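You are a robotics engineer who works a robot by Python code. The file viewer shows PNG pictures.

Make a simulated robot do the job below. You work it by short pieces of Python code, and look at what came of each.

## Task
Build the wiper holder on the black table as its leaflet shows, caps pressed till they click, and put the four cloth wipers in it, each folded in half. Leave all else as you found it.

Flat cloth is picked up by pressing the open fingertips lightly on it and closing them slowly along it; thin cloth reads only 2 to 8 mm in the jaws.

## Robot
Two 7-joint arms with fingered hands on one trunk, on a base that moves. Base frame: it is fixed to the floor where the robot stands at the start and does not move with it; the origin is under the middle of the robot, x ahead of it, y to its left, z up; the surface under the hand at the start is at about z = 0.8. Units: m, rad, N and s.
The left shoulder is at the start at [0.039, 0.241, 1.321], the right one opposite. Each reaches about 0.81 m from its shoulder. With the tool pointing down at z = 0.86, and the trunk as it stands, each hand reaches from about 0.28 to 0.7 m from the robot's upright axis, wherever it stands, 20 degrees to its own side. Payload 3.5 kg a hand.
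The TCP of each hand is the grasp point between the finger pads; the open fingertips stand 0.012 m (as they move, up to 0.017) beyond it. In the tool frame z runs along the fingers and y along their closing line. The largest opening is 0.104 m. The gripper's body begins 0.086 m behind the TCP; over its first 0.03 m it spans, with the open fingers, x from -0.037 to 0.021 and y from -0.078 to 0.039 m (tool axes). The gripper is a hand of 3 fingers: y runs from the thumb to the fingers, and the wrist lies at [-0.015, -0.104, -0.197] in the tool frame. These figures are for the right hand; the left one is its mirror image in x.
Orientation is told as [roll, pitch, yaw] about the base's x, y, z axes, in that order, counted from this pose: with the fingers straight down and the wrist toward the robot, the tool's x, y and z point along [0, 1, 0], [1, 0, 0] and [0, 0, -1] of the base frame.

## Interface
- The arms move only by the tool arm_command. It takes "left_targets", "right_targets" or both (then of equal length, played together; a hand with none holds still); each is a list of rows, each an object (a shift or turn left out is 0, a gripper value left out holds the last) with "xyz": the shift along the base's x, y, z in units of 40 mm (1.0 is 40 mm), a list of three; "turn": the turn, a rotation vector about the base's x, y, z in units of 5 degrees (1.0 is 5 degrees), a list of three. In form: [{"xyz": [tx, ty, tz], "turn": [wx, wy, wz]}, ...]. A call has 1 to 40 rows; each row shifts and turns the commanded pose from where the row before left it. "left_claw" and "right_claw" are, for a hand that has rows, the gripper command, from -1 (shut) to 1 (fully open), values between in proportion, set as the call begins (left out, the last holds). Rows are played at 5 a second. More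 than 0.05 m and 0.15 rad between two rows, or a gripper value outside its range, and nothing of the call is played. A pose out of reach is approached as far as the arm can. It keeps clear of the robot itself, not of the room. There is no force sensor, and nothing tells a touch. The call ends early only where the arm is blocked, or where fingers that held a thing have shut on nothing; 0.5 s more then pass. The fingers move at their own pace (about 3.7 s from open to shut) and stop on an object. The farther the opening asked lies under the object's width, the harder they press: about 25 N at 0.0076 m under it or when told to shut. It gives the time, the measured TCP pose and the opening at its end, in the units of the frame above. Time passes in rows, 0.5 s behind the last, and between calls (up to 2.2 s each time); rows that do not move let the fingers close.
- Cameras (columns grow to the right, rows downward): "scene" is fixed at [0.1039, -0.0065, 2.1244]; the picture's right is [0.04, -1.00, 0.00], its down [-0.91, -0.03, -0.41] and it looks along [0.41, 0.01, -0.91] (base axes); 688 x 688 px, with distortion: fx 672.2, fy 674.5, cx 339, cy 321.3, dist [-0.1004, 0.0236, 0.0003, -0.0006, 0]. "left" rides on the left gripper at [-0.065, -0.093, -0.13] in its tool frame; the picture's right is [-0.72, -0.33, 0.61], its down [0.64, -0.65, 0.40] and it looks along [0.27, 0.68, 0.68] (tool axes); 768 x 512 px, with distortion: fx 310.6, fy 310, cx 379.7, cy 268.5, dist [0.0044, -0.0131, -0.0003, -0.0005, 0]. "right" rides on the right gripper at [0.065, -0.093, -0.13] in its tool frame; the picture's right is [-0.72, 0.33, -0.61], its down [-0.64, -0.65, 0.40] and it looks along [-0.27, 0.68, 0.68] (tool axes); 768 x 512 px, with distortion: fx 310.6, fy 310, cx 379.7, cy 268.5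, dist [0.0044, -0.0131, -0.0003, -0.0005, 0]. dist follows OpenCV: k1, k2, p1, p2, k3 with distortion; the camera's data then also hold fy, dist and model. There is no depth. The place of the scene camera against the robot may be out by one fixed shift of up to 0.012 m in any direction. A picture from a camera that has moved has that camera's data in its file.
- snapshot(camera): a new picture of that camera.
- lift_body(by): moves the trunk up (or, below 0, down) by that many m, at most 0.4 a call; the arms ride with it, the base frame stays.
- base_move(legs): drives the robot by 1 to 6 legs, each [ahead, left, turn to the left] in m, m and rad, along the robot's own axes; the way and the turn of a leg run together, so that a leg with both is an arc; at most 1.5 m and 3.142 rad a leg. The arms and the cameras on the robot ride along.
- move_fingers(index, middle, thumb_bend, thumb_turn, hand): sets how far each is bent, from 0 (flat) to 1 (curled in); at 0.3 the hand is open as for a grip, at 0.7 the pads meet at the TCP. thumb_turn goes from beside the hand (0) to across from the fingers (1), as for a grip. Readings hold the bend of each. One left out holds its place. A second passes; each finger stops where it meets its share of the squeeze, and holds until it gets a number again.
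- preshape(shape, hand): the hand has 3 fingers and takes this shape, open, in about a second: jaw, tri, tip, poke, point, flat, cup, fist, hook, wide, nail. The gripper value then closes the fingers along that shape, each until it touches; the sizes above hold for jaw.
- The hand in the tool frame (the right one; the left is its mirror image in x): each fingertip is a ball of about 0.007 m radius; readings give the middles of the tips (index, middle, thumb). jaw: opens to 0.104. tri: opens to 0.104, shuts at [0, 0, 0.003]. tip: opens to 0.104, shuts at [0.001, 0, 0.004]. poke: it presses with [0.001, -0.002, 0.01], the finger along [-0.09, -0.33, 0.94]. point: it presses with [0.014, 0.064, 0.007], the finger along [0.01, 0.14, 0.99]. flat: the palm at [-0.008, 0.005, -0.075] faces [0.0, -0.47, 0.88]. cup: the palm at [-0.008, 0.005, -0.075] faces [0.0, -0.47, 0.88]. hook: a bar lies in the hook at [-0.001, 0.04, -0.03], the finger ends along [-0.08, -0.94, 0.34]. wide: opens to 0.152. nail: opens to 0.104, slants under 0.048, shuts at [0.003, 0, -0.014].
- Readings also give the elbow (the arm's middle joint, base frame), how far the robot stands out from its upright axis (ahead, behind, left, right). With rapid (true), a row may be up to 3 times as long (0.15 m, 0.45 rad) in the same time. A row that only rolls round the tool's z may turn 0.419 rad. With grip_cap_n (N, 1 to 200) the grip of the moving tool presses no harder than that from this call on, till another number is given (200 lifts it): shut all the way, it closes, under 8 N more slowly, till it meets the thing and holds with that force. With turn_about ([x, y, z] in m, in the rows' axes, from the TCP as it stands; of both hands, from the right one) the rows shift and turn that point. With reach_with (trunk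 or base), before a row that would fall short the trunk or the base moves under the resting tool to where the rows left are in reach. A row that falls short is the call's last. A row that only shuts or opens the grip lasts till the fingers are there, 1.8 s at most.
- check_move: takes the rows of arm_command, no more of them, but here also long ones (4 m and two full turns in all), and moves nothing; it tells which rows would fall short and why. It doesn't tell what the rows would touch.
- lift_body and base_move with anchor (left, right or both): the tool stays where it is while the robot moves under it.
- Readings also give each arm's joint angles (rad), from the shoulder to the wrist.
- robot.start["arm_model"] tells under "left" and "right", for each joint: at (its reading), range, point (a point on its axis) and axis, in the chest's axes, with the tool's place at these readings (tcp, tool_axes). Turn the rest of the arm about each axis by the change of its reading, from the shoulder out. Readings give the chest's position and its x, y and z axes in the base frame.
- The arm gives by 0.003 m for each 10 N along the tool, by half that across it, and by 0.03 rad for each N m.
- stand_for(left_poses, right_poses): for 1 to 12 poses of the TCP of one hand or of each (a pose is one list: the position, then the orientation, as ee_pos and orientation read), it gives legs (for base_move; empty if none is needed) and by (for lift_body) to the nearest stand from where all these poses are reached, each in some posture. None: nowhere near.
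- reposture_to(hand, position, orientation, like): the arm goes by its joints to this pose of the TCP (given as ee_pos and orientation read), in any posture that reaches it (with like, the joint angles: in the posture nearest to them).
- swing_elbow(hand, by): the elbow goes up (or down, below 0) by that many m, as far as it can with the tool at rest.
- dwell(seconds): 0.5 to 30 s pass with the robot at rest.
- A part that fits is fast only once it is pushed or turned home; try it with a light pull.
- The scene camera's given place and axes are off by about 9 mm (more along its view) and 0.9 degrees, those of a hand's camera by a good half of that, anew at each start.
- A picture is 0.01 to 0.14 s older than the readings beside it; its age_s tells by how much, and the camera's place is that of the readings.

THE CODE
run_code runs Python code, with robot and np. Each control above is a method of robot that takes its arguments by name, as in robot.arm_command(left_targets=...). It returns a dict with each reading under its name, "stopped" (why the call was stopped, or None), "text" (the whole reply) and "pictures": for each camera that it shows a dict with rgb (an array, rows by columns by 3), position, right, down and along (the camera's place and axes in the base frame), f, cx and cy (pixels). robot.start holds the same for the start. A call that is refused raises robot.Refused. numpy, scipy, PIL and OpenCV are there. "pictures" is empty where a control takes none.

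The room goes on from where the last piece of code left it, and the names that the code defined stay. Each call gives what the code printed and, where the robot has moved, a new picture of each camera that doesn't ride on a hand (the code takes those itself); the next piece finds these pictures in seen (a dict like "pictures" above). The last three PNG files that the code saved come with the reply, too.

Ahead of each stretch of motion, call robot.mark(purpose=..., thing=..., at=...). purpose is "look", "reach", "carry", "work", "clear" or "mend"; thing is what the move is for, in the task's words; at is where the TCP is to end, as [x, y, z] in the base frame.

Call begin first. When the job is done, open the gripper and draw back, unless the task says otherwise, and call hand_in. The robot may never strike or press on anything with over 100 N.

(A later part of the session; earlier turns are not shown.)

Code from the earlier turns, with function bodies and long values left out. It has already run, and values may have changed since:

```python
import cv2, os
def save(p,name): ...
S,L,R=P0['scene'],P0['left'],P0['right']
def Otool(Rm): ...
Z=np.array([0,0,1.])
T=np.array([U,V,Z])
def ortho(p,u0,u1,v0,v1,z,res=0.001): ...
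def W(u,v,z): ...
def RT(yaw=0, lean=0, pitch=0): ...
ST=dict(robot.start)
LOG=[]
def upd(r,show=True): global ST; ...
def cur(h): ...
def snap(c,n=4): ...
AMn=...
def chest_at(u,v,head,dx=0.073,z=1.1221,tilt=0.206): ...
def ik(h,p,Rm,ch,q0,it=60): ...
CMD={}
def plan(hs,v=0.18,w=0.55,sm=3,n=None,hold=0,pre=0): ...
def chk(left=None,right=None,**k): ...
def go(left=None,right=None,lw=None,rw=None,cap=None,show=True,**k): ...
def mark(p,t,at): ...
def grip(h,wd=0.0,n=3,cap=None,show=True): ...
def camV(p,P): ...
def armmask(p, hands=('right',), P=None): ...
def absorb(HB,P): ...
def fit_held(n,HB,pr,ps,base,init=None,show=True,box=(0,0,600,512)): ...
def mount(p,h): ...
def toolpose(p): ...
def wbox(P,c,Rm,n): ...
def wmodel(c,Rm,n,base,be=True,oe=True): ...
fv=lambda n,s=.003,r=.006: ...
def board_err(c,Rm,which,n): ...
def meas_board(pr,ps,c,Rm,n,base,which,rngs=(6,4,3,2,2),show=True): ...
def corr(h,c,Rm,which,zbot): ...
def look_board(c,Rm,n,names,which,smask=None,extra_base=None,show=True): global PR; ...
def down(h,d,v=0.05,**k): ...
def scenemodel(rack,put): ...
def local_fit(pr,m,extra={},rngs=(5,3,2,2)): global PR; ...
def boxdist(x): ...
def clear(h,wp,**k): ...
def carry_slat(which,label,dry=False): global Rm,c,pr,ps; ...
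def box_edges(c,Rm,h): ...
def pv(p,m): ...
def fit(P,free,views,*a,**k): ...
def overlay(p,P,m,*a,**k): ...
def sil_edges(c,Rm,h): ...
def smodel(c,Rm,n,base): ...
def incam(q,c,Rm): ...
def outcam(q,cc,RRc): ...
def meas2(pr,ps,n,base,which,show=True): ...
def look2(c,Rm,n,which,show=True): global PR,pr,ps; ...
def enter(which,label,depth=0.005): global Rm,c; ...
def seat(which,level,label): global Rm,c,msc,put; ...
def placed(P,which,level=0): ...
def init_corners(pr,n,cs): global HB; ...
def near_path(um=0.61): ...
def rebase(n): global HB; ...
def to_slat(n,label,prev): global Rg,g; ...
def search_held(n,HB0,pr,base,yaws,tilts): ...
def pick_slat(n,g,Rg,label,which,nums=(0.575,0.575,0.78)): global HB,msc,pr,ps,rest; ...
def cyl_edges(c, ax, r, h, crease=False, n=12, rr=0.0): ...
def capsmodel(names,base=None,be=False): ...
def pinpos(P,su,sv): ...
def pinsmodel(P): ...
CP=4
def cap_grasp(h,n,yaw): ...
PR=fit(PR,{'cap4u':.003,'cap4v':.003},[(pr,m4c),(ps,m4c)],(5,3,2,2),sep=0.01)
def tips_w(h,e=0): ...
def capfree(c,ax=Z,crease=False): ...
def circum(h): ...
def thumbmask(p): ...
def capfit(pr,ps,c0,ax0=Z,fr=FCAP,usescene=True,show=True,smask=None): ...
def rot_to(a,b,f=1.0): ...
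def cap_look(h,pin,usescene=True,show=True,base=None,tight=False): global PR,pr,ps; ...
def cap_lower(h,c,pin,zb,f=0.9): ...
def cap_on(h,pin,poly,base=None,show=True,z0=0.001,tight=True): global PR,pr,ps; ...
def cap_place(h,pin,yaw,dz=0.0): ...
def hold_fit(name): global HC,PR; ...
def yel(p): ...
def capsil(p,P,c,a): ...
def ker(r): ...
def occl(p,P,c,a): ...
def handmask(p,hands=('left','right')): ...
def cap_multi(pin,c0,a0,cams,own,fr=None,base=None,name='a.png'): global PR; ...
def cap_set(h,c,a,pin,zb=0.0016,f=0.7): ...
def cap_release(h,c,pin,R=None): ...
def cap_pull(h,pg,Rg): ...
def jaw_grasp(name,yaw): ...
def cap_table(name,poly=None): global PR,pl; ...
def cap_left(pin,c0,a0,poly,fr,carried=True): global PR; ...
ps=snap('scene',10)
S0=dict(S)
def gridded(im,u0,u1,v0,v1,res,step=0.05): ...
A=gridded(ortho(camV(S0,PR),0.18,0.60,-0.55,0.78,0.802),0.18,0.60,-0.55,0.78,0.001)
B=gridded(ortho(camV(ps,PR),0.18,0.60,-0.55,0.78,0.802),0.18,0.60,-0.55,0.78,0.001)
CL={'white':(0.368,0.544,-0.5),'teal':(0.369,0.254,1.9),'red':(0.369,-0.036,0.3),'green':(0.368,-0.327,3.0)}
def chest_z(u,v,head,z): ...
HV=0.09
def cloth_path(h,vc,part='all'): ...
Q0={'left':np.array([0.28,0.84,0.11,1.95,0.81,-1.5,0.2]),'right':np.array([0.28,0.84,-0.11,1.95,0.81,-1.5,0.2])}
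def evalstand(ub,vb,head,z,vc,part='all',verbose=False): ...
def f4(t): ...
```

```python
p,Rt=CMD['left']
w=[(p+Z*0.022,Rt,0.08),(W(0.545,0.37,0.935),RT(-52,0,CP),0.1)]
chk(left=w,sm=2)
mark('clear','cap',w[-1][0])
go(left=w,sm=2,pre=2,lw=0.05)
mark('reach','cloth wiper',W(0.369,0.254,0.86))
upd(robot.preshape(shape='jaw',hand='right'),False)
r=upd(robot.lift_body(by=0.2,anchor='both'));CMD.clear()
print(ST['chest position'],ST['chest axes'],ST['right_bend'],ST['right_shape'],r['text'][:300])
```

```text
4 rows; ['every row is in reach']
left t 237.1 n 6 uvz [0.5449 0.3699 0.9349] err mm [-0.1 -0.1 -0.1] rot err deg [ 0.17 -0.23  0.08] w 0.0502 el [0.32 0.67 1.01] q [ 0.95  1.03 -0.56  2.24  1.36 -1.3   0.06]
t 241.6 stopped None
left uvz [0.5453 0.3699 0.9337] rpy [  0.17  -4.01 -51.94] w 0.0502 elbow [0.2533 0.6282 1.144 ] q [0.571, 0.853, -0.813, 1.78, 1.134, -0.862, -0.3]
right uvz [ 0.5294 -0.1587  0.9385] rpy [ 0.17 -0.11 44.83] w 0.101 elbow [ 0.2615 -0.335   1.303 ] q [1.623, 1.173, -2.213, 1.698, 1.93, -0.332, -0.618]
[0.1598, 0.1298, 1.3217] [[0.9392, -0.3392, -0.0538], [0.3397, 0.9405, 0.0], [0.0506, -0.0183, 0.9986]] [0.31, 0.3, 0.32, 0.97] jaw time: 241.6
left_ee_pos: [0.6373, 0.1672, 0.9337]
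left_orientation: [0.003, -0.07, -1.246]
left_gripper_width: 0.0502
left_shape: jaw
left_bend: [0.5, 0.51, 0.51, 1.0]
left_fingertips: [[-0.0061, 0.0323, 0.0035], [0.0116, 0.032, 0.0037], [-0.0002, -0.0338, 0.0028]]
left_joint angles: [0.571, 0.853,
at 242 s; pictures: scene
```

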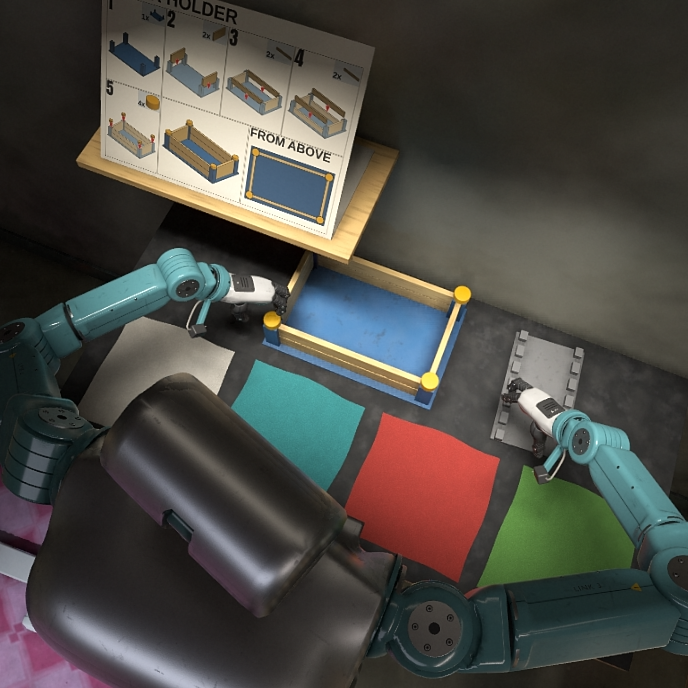

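```python
def two(path,hv=None):
    hv=hv or HV;out={'left':[],'right':[]}
    for x in path:
        u,v,z,pt,rot=x[:5];s,c=np.sin(np.radians(rot)),np.cos(np.radians(rot))
        for h,k in(('left',1),('right',-1)):
            out[h].append((W(u+k*hv*s,v+k*hv*c,z),RT(-rot,0,pt))+tuple(x[5:]))
    return out
def chk2(hs,**k):
    st,tr,a=plan(hs,**k);t=robot.check_move(**a)['text'];print(len(a['left_targets']),'rows;',[l for l in t.split('\n') if 'fingertips' not in l][:3])
def cloth_wps(name,dv=0):
    uc,vc,rot=CL[name]
    return [(uc,vc,0.835,1,rot),(uc,vc,0.812,1,rot),(uc+0.005,vc,0.87,3,rot),(0.395,vc,0.94,8,rot/2),(0.47,0.19,0.975,12,0),(0.56,0.19,0.97,12,0),(0.63,0.19,0.93,12,0),(0.68,0.19,0.87,12,0),(0.70,0.19,0.83,12,0)]
for nm in('teal','red'):
    hs=two(cloth_wps(nm))
    hs['left']=[(W(0.46,0.37,0.925),RT(-30,0,2))]+hs['left'];hs['right']=[(W(0.44,0.0 if nm=='teal' else -0.14,0.90),RT(22,0,1))]+hs['right']
    chk2(hs,v=0.22)
```

```text
24 rows; ["right hand would fall short: row 12, 13 (row 12: the arm would meet the robot's body; short by 0.022 m and 0.017 rad; another posture of the arm reaches the last pose; with reach_with the robot looks for a place from which the rows are in reach)"]
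29 rows; ["left hand would fall short: row 16, 17 (row 16: the arm would meet the robot's body; short by 0.035 m and 0.035 rad; another posture of the arm reaches the last pose; with reach_with the robot looks for a place from which the rows are in reach)", 'right hand would fall short: row 17 (row 17: the arm would meet the other arm; short by 0.026 m and 0.0 rad; another posture of the arm reaches the last pose; with reach_with the robot looks for a place from which the rows are in reach)']
at 242 s; pictures: scene
```

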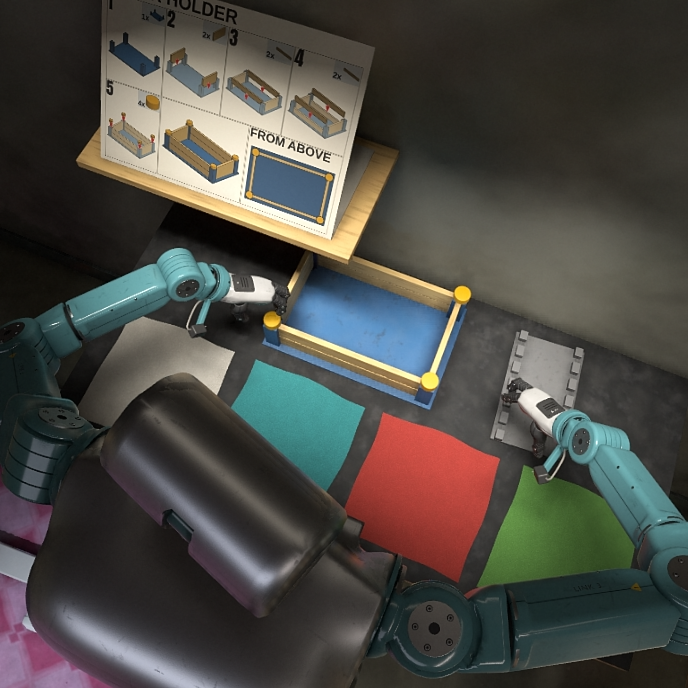

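```python
def variant(name,u1,p1,u2,p2):
    uc,vc,rot=CL[name]
    return [(uc,vc,0.835,1,rot),(uc,vc,0.812,1,rot),(u1,vc,0.87,p1,rot),(u2,vc*0.8+0.2*0.19,0.94,p2,rot/2),(0.49,0.19,0.975,8,0),(0.56,0.19,0.97,12,0),(0.63,0.19,0.93,12,0),(0.68,0.19,0.87,12,0),(0.70,0.19,0.83,12,0)]
for nm in('teal',):
  for vr in((0.375,0,0.40,0),(0.38,0,0.42,2),(0.39,0,0.44,4),(0.375,-4,0.40,-6)):
    hs=two(variant(nm,*vr))
    hs['left']=[(W(0.46,0.37,0.925),RT(-30,0,2))]+hs['left'];hs['right']=[(W(0.44,0.0 if nm=='teal' else -0.14,0.90),RT(22,0,1))]+hs['right']
    print(vr);chk2(hs,v=0.22)
def sf(path):
    hs=two(path);L=[[float(a) for a in np.r_[x[0],Otool(x[1])]] for x in hs['left']];R_=[[float(a) for a in np.r_[x[0],Otool(x[1])]] for x in hs['right']]
    r=robot.stand_for(left_poses=L,right_poses=R_);return {k:r[k] for k in r if k in('legs','by')} or r['text']
for nm in CL:
    vv=variant(nm,0.38,0,0.42,2);uc,vc,rot=CL[nm]
    print(nm,'all',sf(vv[1:]),'pick',sf(vv[1:3]+[(0.42,vc,0.95,2,0)]))
```

```text
(0.375, 0, 0.4, 0)
23 rows; ["right hand would fall short: row 12 (row 12: the arm would meet the robot's body; short by 0.015 m and 0.0 rad; another posture of the arm reaches the last pose; with reach_with the robot looks for a place from which the rows are in reach)"]
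(0.38, 0, 0.42, 2)
23 rows; ['every row is in reach']
(0.39, 0, 0.44, 4)
23 rows; ['every row is in reach']
(0.375, -4, 0.4, -6)
23 rows; ['every row is in reach']
white all {'legs': None, 'by': None} pick {'legs': [[-0.075, 0.15, 0.0]], 'by': -0.1}
teal all {'legs': [[-0.075, -0.15, 0.0], [0.0, 0.0, 0.262]], 'by': -0.2} pick {'legs': [], 'by': 0.0}
red all {'legs': [[-0.075, 0.15, 0.0], [0.0, 0.0, -0.262]], 'by': -0.2} pick {'legs': [[0.0, -0.075, 0.0]], 'by': 0.0}
green all {'legs': None, 'by': None} pick {'legs': [[-0.075, -0.3, 0.0]], 'by': -0.1}
at 242 s; pictures: scene
```

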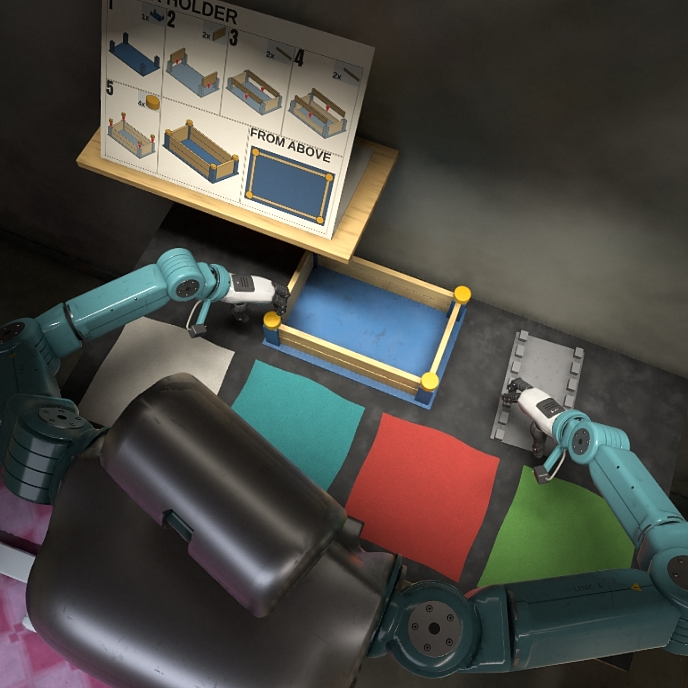

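```python
uc,vc,rot=CL['teal']
hs=two([(uc,vc,0.835,1,rot)])
hs['left']=[(W(0.46,0.37,0.925),RT(-30,0,2))]+hs['left'];hs['right']=[(W(0.44,0.0,0.90),RT(22,0,1))]+hs['right']
mark('reach','cloth wiper',hs['right'][-1][0])
go(**hs,lw=0.05,rw=0.05,v=0.2)
print(ST['left_fingertips'],ST['right_fingertips'])
pl=snap('left',6);pr=snap('right',6)
save(np.hstack([pl['rgb'],pr['rgb']]),'a.png')
A=gridded(ortho(camV(pl,PR),0.20,0.56,0.08,0.43,0.802,0.0005),0.20,0.56,0.08,0.43,0.0005)
B=gridded(ortho(camV(pr,PR),0.20,0.56,0.08,0.43,0.802,0.0005),0.20,0.56,0.08,0.43,0.0005)
save(np.hstack([A,B]),'b.png')
```

```text
left t 244.4 n 12 uvz [0.3723 0.3438 0.8363] err mm [ 0.3 -0.2  1.3] rot err deg [-0.3  -0.31  0.14] w 0.0502 el [0.07 0.57 1.06] q [-0.24  0.58 -0.68  2.16 -0.3  -1.11  0.94]
right t 244.4 n 12 uvz [0.3656 0.1643 0.8359] err mm [-0.5  0.2  0.9] rot err deg [-0.29 -0.02  0.15] w 0.0502 el [ 0.27 -0.12  1.06] q [ 0.59  0.29 -1.69  1.89 -0.16 -1.64  1.69]
[[-0.0061, 0.0323, 0.0035], [0.0116, 0.032, 0.0037], [-0.0002, -0.0338, 0.0028]] [[0.006, 0.0327, 0.0037], [-0.0113, 0.0316, 0.0045], [0.0001, -0.0337, 0.0027]]
at 244 s; pictures: scene, a.png, b.png
```

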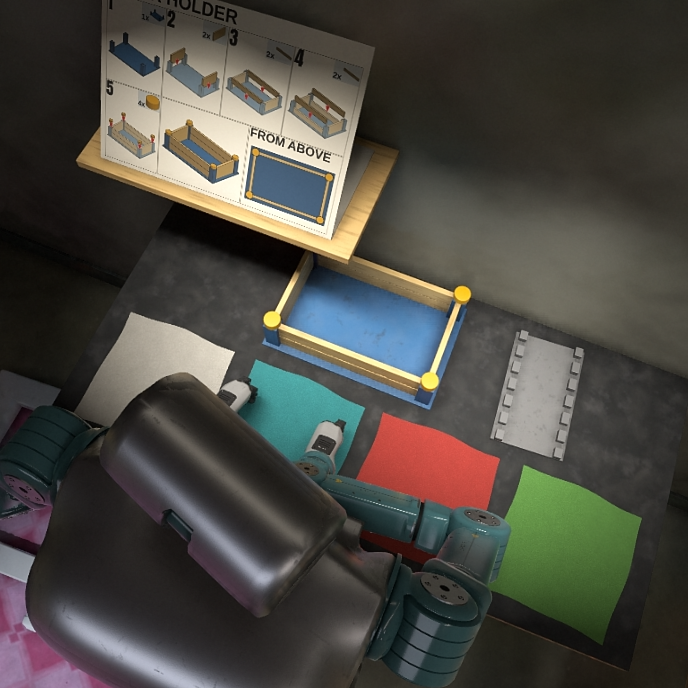

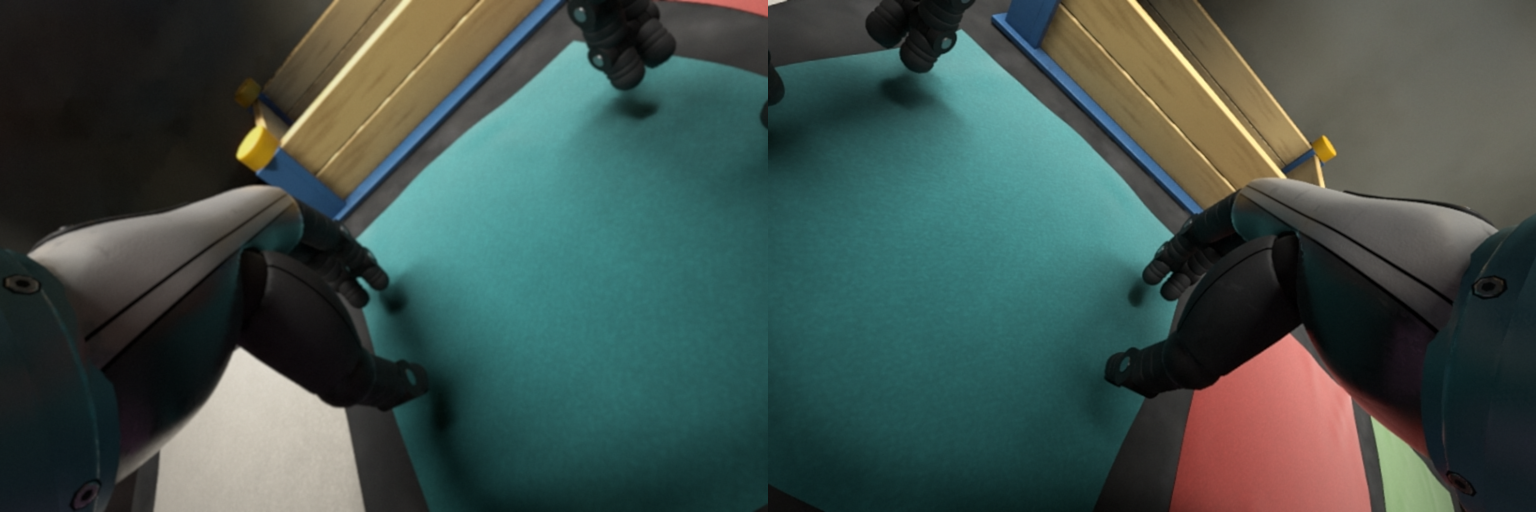

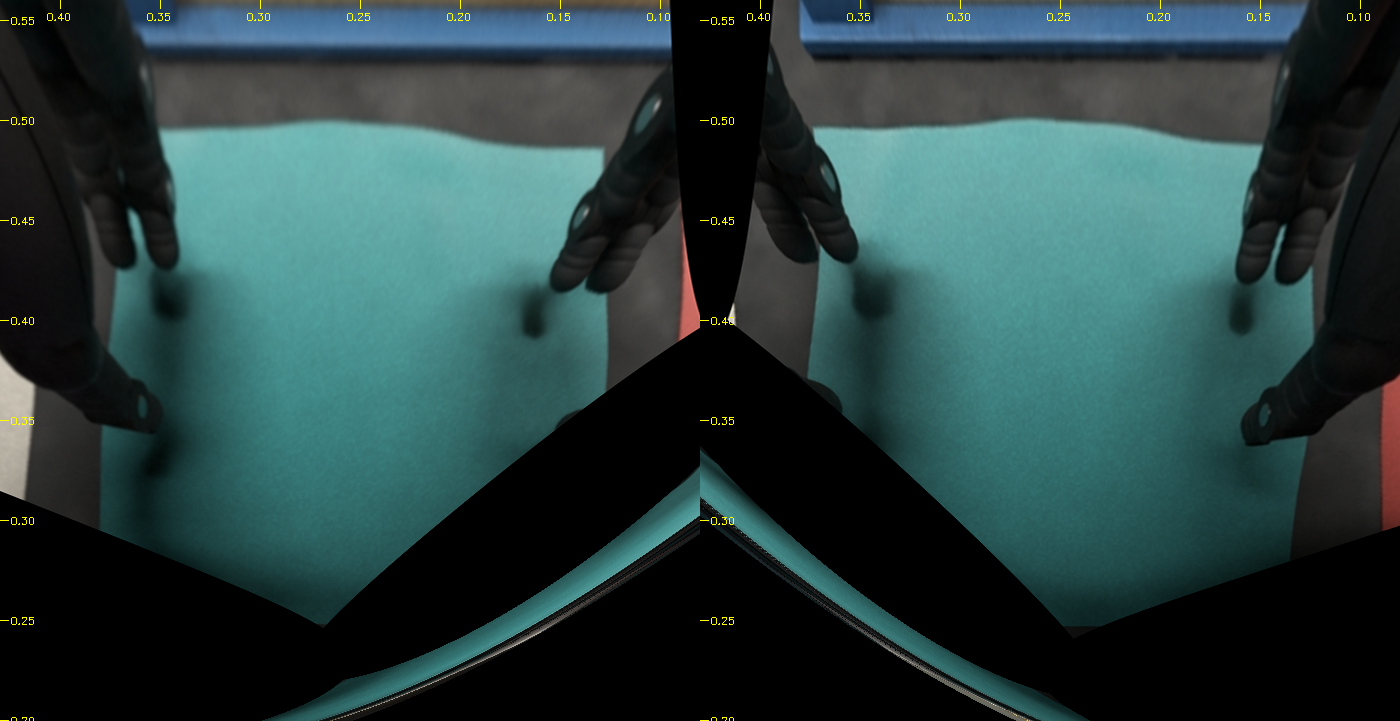

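```python
hs=two([(0.3675,vc,0.8115,1,2.4,0.04)])
mark('reach','cloth wiper',hs['right'][-1][0])
go(**hs,sm=2)
print(ST['left_fingertips'],ST['right_fingertips']);print(tips_w('left')[:,2],tips_w('right')[:,2])
pl=snap('left',4);pr=snap('right',4)
save(np.hstack([cv2.resize(pl['rgb'][200:440,280:520],None,fx=3,fy=3),cv2.resize(pr['rgb'][200:440,245:485],None,fx=3,fy=3)])*1.0,'a.png')
```

```text
left t 245.7 n 4 uvz [0.3717 0.344  0.8128] err mm [0.4 0.1 1.3] rot err deg [-0.18 -0.2   0.07] w 0.0502 el [0.07 0.56 1.06] q [-0.24  0.56 -0.69  2.07 -0.32 -1.03  0.96]
right t 245.7 n 4 uvz [0.3633 0.1639 0.813 ] err mm [-0.5 -0.2  1.5] rot err deg [-0.23  0.09  0.25] w 0.0502 el [ 0.27 -0.12  1.06] q [ 0.56  0.28 -1.7   1.81 -0.19 -1.58  1.72]
[[-0.0061, 0.0323, 0.0035], [0.0116, 0.032, 0.0037], [-0.0002, -0.0338, 0.0028]] [[0.006, 0.0327, 0.0037], [-0.0113, 0.0316, 0.0045], [-0.0001, -0.0335, 0.003]]
[0.81   0.8097 0.8093] [0.8098 0.8091 0.8095]
Traceback (most recent call last):
  File "code131", line 7, in <module>
    save(np.hstack([cv2.resize(pl['rgb'][200:440,280:520],None,fx=3,fy=3),cv2.resize(pr['rgb'][200:440,245:485],None,fx=3,fy=3)])*1.0,'a.png')
    ~~~~^^^^^^^^^^^^^^^^^^^^^^^^^^^^^^^^^^^^^^^^^^^^^^^^^^^^^^^^^^^^^^^^^^^^^^^^^^^^^^^^^^^^^^^^^^^^^^^^^^^^^^^^^^^^^^^^^^^^^^^^^^^^^^^^^^^^^^
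  File "code1", line 7, in save
    Image.fromarray(p['rgb'] if isinstance(p,dict) else p).save(name)
    ~~~~~~~~~~~~~~~^^^^^^^^^^^^^^^^^^^^^^^^^^^^^^^^^^^^^^^
TypeError: Cannot handle this data type: (1, 1, 3), <f8
at 246 s; pictures: scene
```

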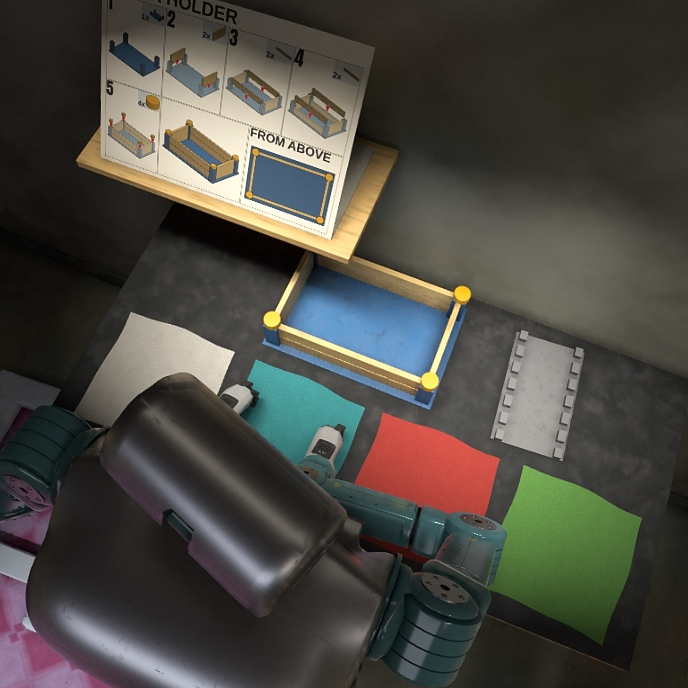

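```python
hs=two([(0.3675,vc,0.8095,1,2.4,0.02)])
go(**hs,sm=1)
print(ST['left_fingertips'],ST['right_fingertips']);print(tips_w('left')[:,2],tips_w('right')[:,2])
def both(name='a.png',crop=True,g=0.7):
    global pl,pr
    pl=snap('left',4);pr=snap('right',4)
    f=lambda x:(255*(x/255.)**g).astype(np.uint8)
    if crop: save(f(np.hstack([cv2.resize(pl['rgb'][200:440,280:520],None,fx=3,fy=3),cv2.resize(pr['rgb'][200:440,245:485],None,fx=3,fy=3)])),name)
    else: save(f(np.hstack([pl['rgb'],pr['rgb']])),name)
both()
```

```text
left t 246.4 n 1 uvz [0.3716 0.3436 0.8125] err mm [ 0.3 -0.3  3. ] rot err deg [-0.29 -0.08  0.07] w 0.0502 el [0.07 0.56 1.06] q [-0.24  0.56 -0.69  2.07 -0.32 -1.03  0.96]
right t 246.4 n 1 uvz [0.3632 0.1644 0.8127] err mm [-0.6  0.3  3.2] rot err deg [-0.1   0.32  0.25] w 0.0498 el [ 0.27 -0.12  1.06] q [ 0.56  0.28 -1.7   1.81 -0.18 -1.57  1.72]
[[-0.0061, 0.0323, 0.0035], [0.0116, 0.032, 0.0037], [0.0006, -0.0325, 0.0031]] [[0.006, 0.0327, 0.0037], [-0.0113, 0.0316, 0.0045], [-0.001, -0.0334, 0.0027]]
[0.8096 0.8094 0.8088] [0.8094 0.8086 0.8096]
at 246 s; pictures: scene, a.png
```

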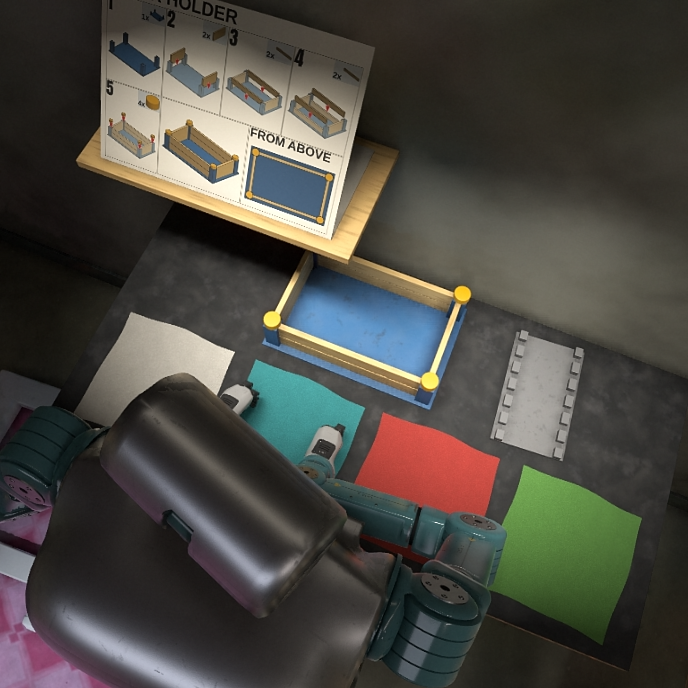

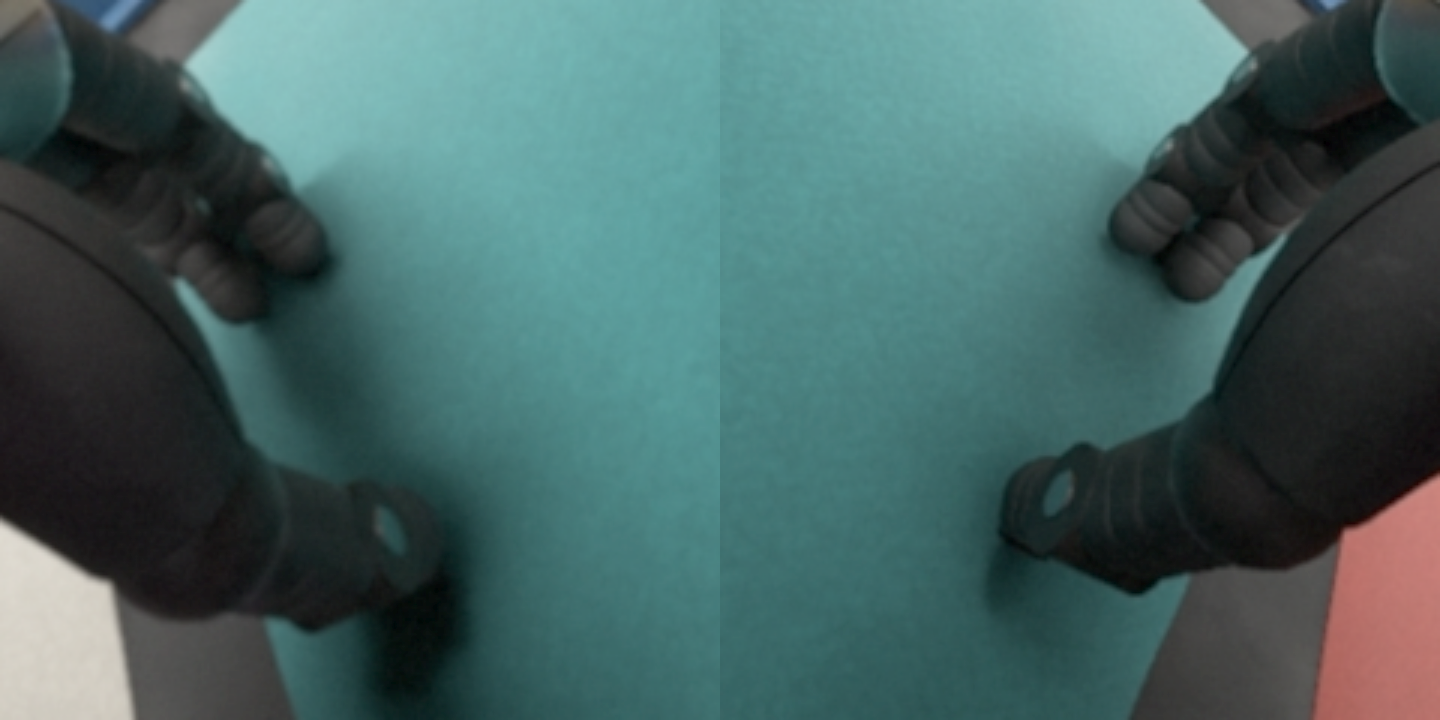

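```python
mark('work','cloth wiper',CMD['right'][0])
grip(('left','right'),0.0,n=4,cap=25)
both();both('b.png',False)
```

```text
left t 252.1 w 0.0 tips [[-0.0067, 0.0, 0.0027], [0.011, -0.0023, 0.0036], [0.0016, -0.0032, 0.0035]] uvz [0.3706 0.3437 0.8119] None
right t 252.1 w 0.0 tips [[0.0059, -0.0001, 0.0025], [-0.0098, -0.0016, 0.0036], [-0.0009, -0.004, 0.0038]] uvz [0.362  0.1653 0.8127] None
at 253 s; pictures: scene, a.png, b.png
```

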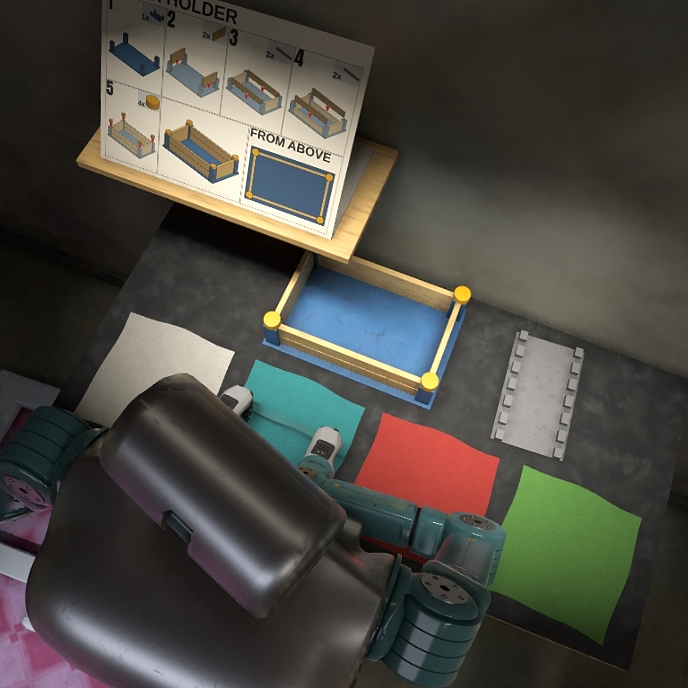

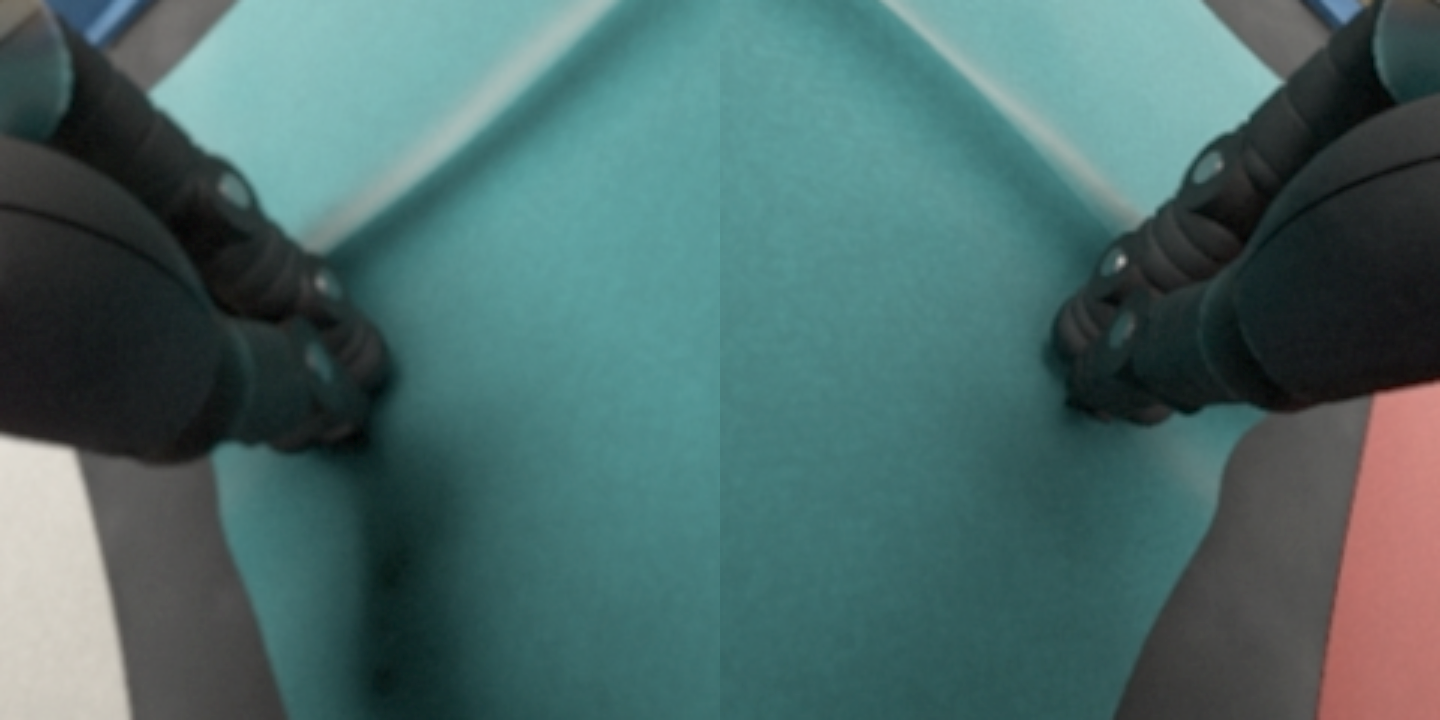

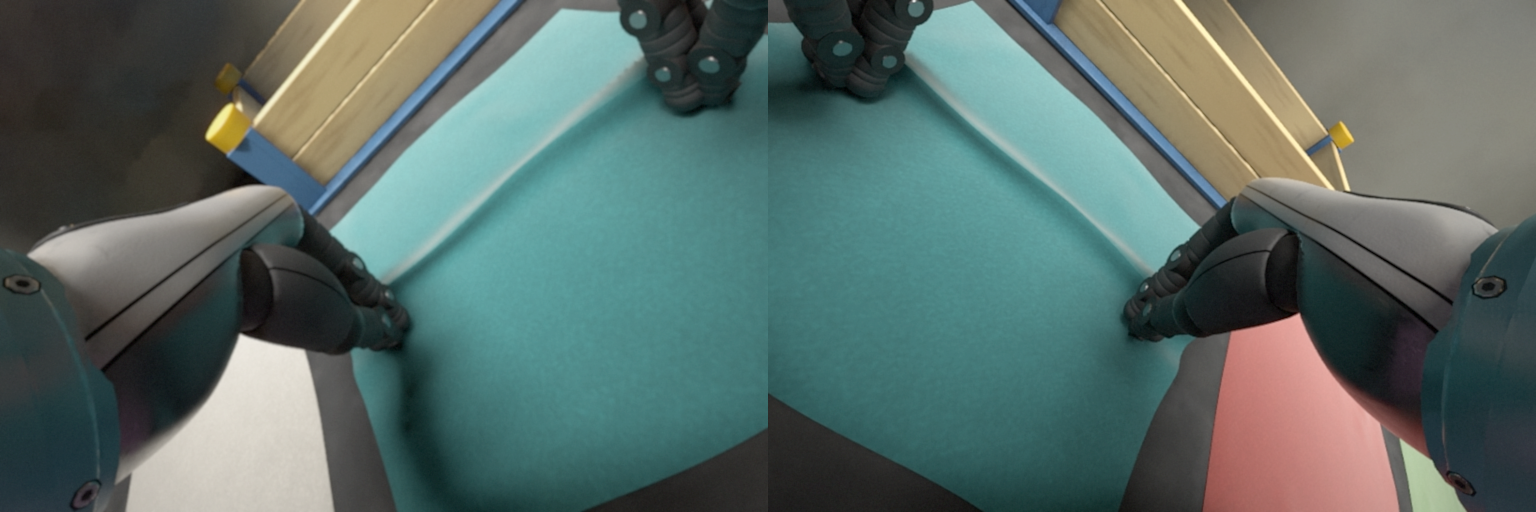

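```python
def orth2(u0,u1,v0,v1,z=0.802,name='b.png',res=0.0005,g=0.7):
    f=lambda x:(255*(x/255.)**g).astype(np.uint8)
    A=gridded(f(ortho(camV(pl,PR),u0,u1,v0,v1,z,res)),u0,u1,v0,v1,res)
    B=gridded(f(ortho(camV(pr,PR),u0,u1,v0,v1,z,res)),u0,u1,v0,v1,res)
    save(np.hstack([A,B]),name)
pl=snap('left',10);pr=snap('right',10)
orth2(0.20,0.56,0.08,0.43)
ps=snap('scene',10)
save(gridded(ortho(camV(ps,PR),0.2,0.56,0.08,0.43,0.802,0.0005),0.2,0.56,0.08,0.43,0.0005),'a.png')
```

```text
at 257 s; pictures: b.png, a.png
```

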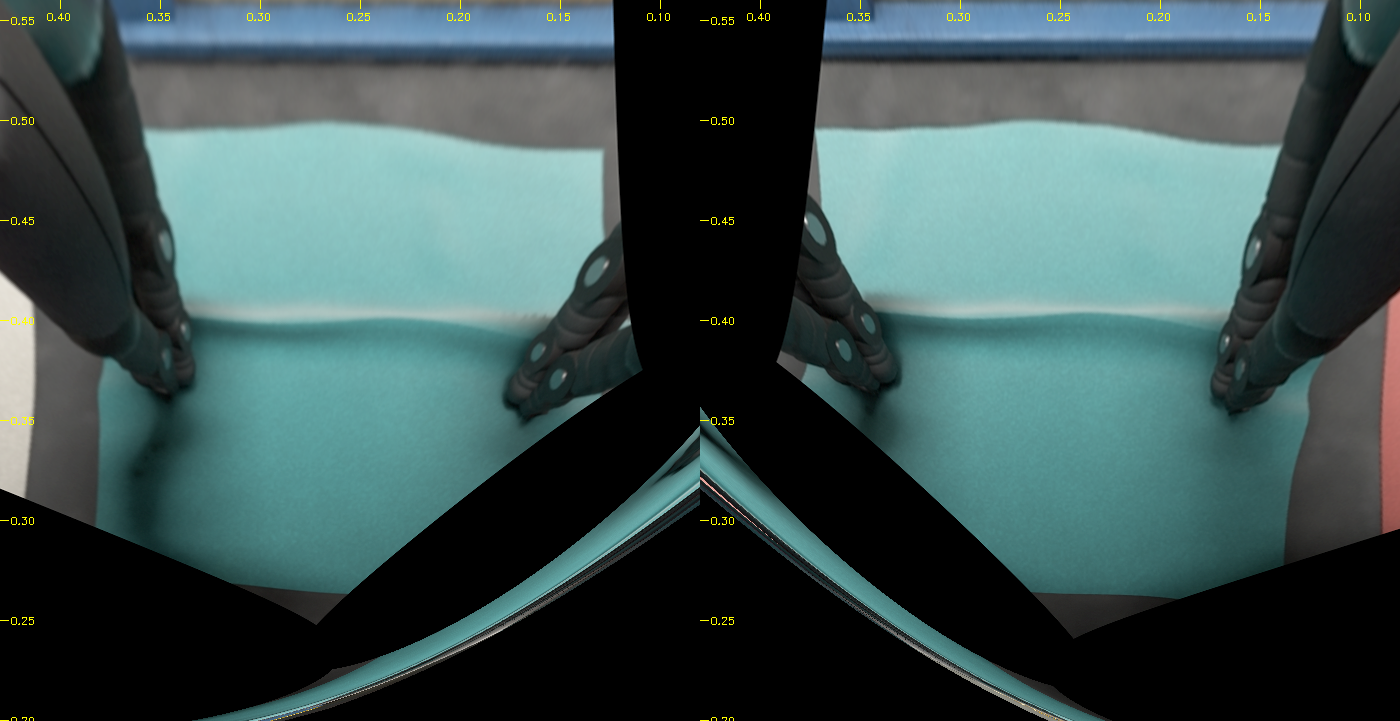

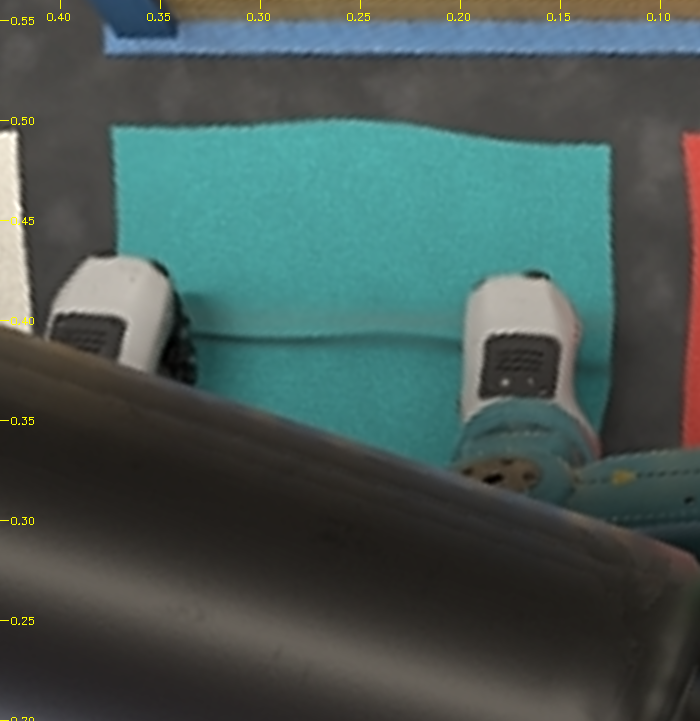

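```python
mark('mend','cloth wiper',W(0.375,0.164,0.8095))
hs=two([(0.3675,vc,0.826,0.5,2.4,0.05),(0.376,vc,0.832,0,2.4,0.02)])
go(**hs,sm=2,lw=0.062,rw=0.062,hold=4)
print(ST['left_fingertips'],ST['right_fingertips'])
pl=snap('left',2);pr=snap('right',2)
orth2(0.20,0.56,0.08,0.43)
for h in('left','right'):
    Rm=T@cur(h)[1];print(h,'pitch',np.degrees(np.arcsin(Rm[2,1])),'lean',np.degrees(np.arcsin(Rm[2,0])))
```

```text
left t 259.3 n 10 uvz [0.3799 0.3443 0.8329] err mm [0.2 0.3 0.9] rot err deg [-0.11  0.    0.08] w 0.0617 el [0.09 0.57 1.06] q [-0.2   0.58 -0.69  2.14 -0.24 -1.13  0.93]
right t 259.3 n 10 uvz [0.3721 0.1643 0.8329] err mm [-0.1  0.2  0.9] rot err deg [ 0.1  -0.29  0.25] w 0.062 el [ 0.28 -0.12  1.06] q [ 0.6   0.29 -1.68  1.87 -0.13 -1.62  1.69]
[[-0.0058, 0.0379, 0.0046], [0.0108, 0.0384, 0.0037], [0.0001, -0.0385, 0.0022]] [[0.006, 0.038, 0.004], [-0.0106, 0.0379, 0.0039], [0.0005, -0.039, 0.0035]]
left pitch 3.1060104311167156e-18 lean -0.11459155902616465
right pitch 0.2864788975654116 lean 0.11459012663275112
at 259 s; pictures: scene, b.png
```

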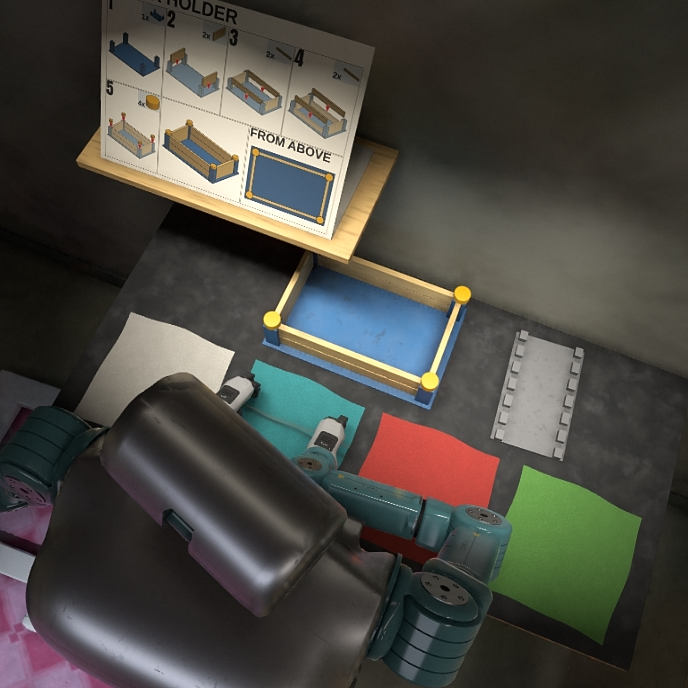

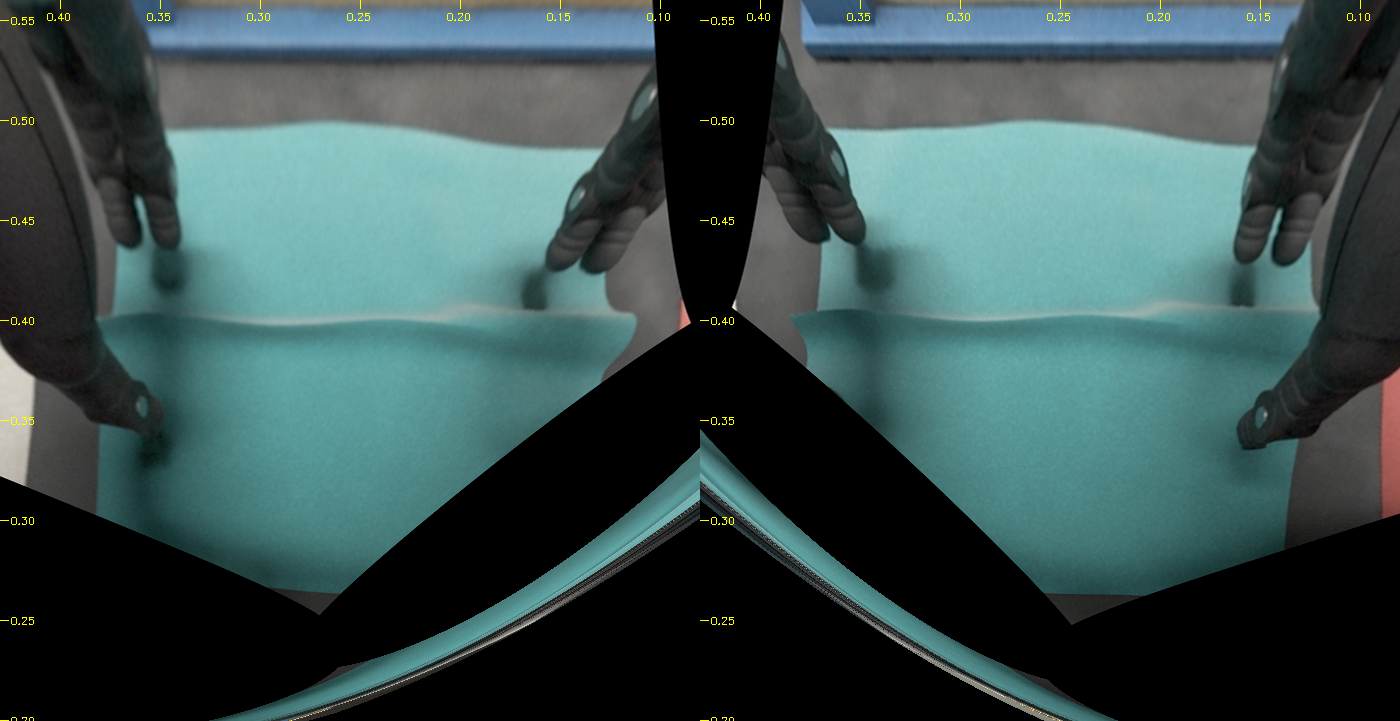

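```python
hs=two([(0.376,vc,0.816,-0.2,2.4,0.05),(0.376,vc,0.8095,-0.2,2.4,0.025)])
go(**hs,sm=2)
for h in('left','right'):
    Rm=T@cur(h)[1];print(h,'pitch',np.degrees(np.arcsin(Rm[2,1])),ST[h+'_fingertips'])
grip(('left','right'),0.028,n=1)
pl=snap('left',1);pr=snap('right',1)
orth2(0.20,0.56,0.08,0.43)
save(np.hstack([pl['rgb'],pr['rgb']]),'a.png')
```

```text
left t 260.6 n 4 uvz [0.3802 0.3444 0.812 ] err mm [0.5 0.4 2.5] rot err deg [-0.13 -0.42  0.13] w 0.0617 el [0.08 0.56 1.06] q [-0.2   0.56 -0.7   2.06 -0.27 -1.06  0.94]
right t 260.6 n 4 uvz [0.3726 0.164  0.8122] err mm [ 0.4 -0.   2.7] rot err deg [-0.13 -0.31  0.25] w 0.062 el [ 0.27 -0.12  1.06] q [ 0.57  0.28 -1.68  1.8  -0.15 -1.56  1.7 ]
left pitch 0.2291831180523293 [[-0.0058, 0.0379, 0.0046], [0.0108, 0.0384, 0.0037], [0.0001, -0.0385, 0.0022]]
right pitch 0.11459155902616465 [[0.006, 0.038, 0.004], [-0.0106, 0.037, 0.0042], [0.0005, -0.039, 0.0035]]
left t 262.1 w 0.0195 tips [[-0.0056, 0.0078, 0.0006], [0.011, 0.0137, 0.0019], [-0.0011, -0.0079, -0.0012]] uvz [0.38   0.3443 0.811 ] None
right t 262.1 w 0.0178 tips [[0.0063, 0.0068, 0.0008], [-0.0109, 0.011, 0.0021], [0.0019, -0.0041, -0.0016]] uvz [0.3726 0.1645 0.8121] None
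at 262 s; pictures: scene, b.png, a.png
```

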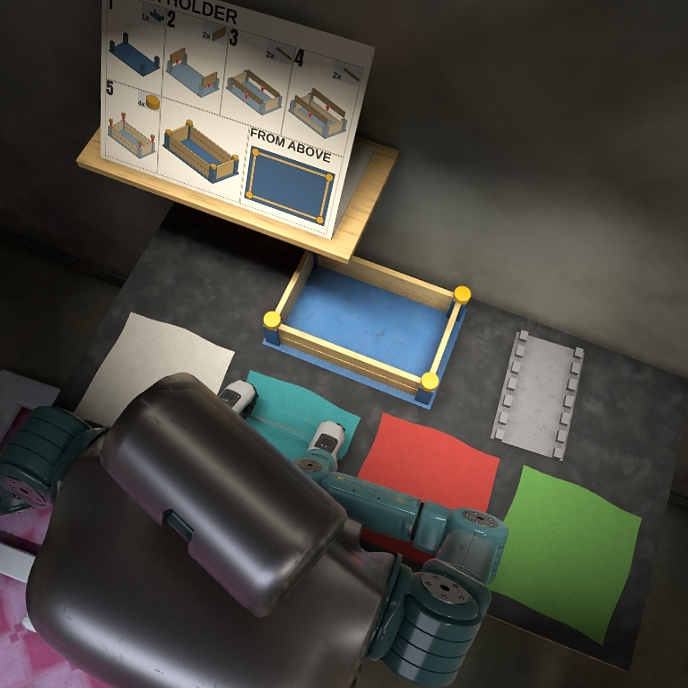

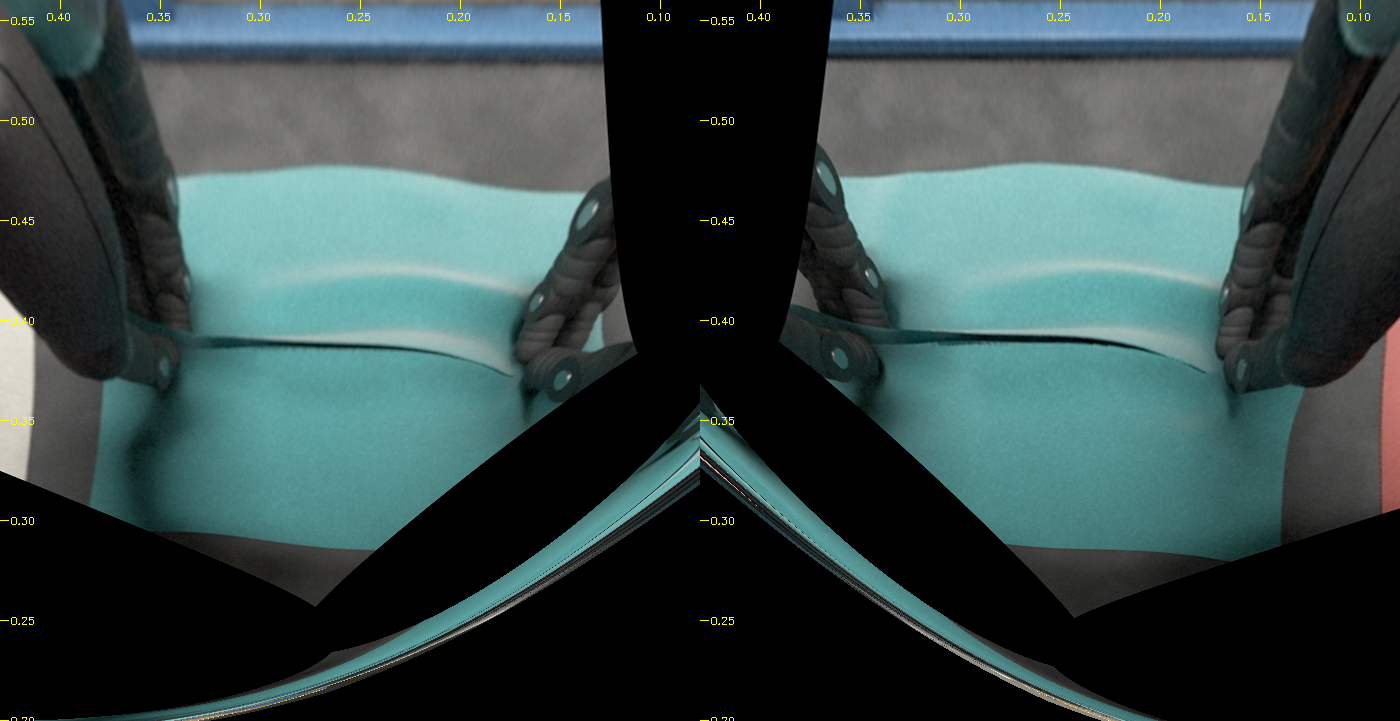

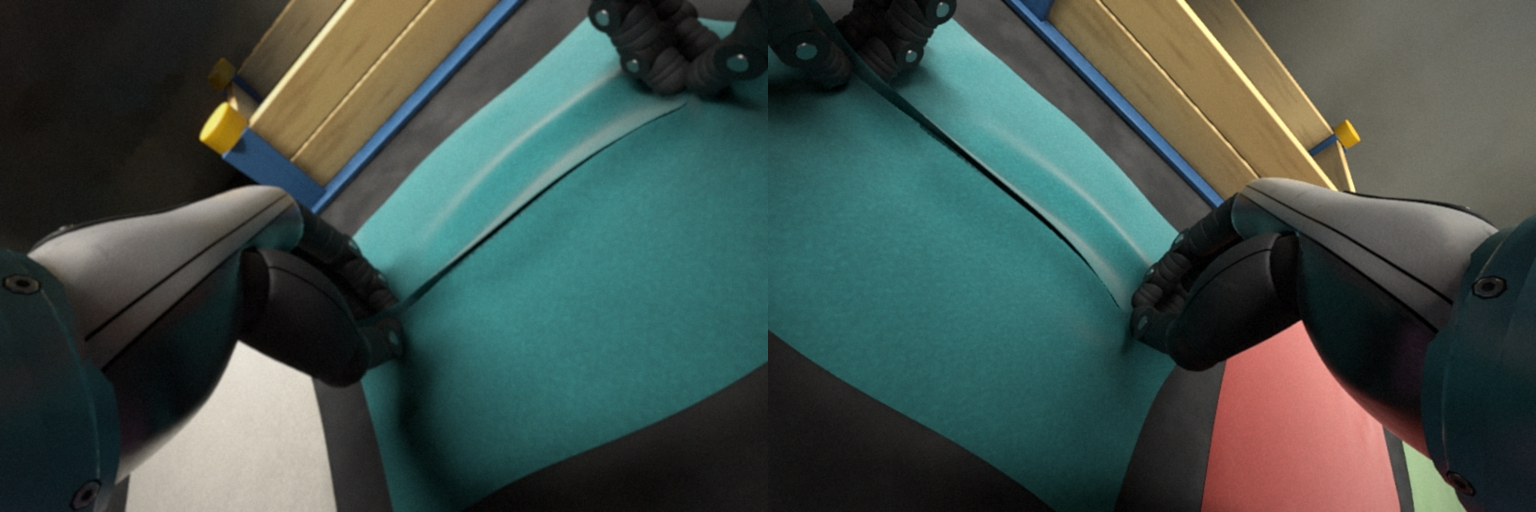

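```python
pl=snap('left',4);pr=snap('right',4)
f=lambda x:(255*(x/255.)**0.55).astype(np.uint8)
A=cv2.resize(f(pl['rgb'][0:170,560:768]),None,fx=4,fy=4,interpolation=cv2.INTER_CUBIC);B=cv2.resize(f(pr['rgb'][0:170,0:208]),None,fx=4,fy=4,interpolation=cv2.INTER_CUBIC)
save(np.hstack([A,B]),'a.png')
A=cv2.resize(f(pl['rgb'][230:400,290:498]),None,fx=4,fy=4,interpolation=cv2.INTER_CUBIC);B=cv2.resize(f(pr['rgb'][230:400,280:488]),None,fx=4,fy=4,interpolation=cv2.INTER_CUBIC)
save(np.hstack([A,B]),'b.png')
ps=snap('scene',3)
save(gridded(ortho(camV(ps,PR),0.3,0.52,0.08,0.43,0.802,0.0003),0.3,0.52,0.08,0.43,0.0003),'c.png')
```

```text
at 263 s; pictures: a.png, b.png, c.png
```

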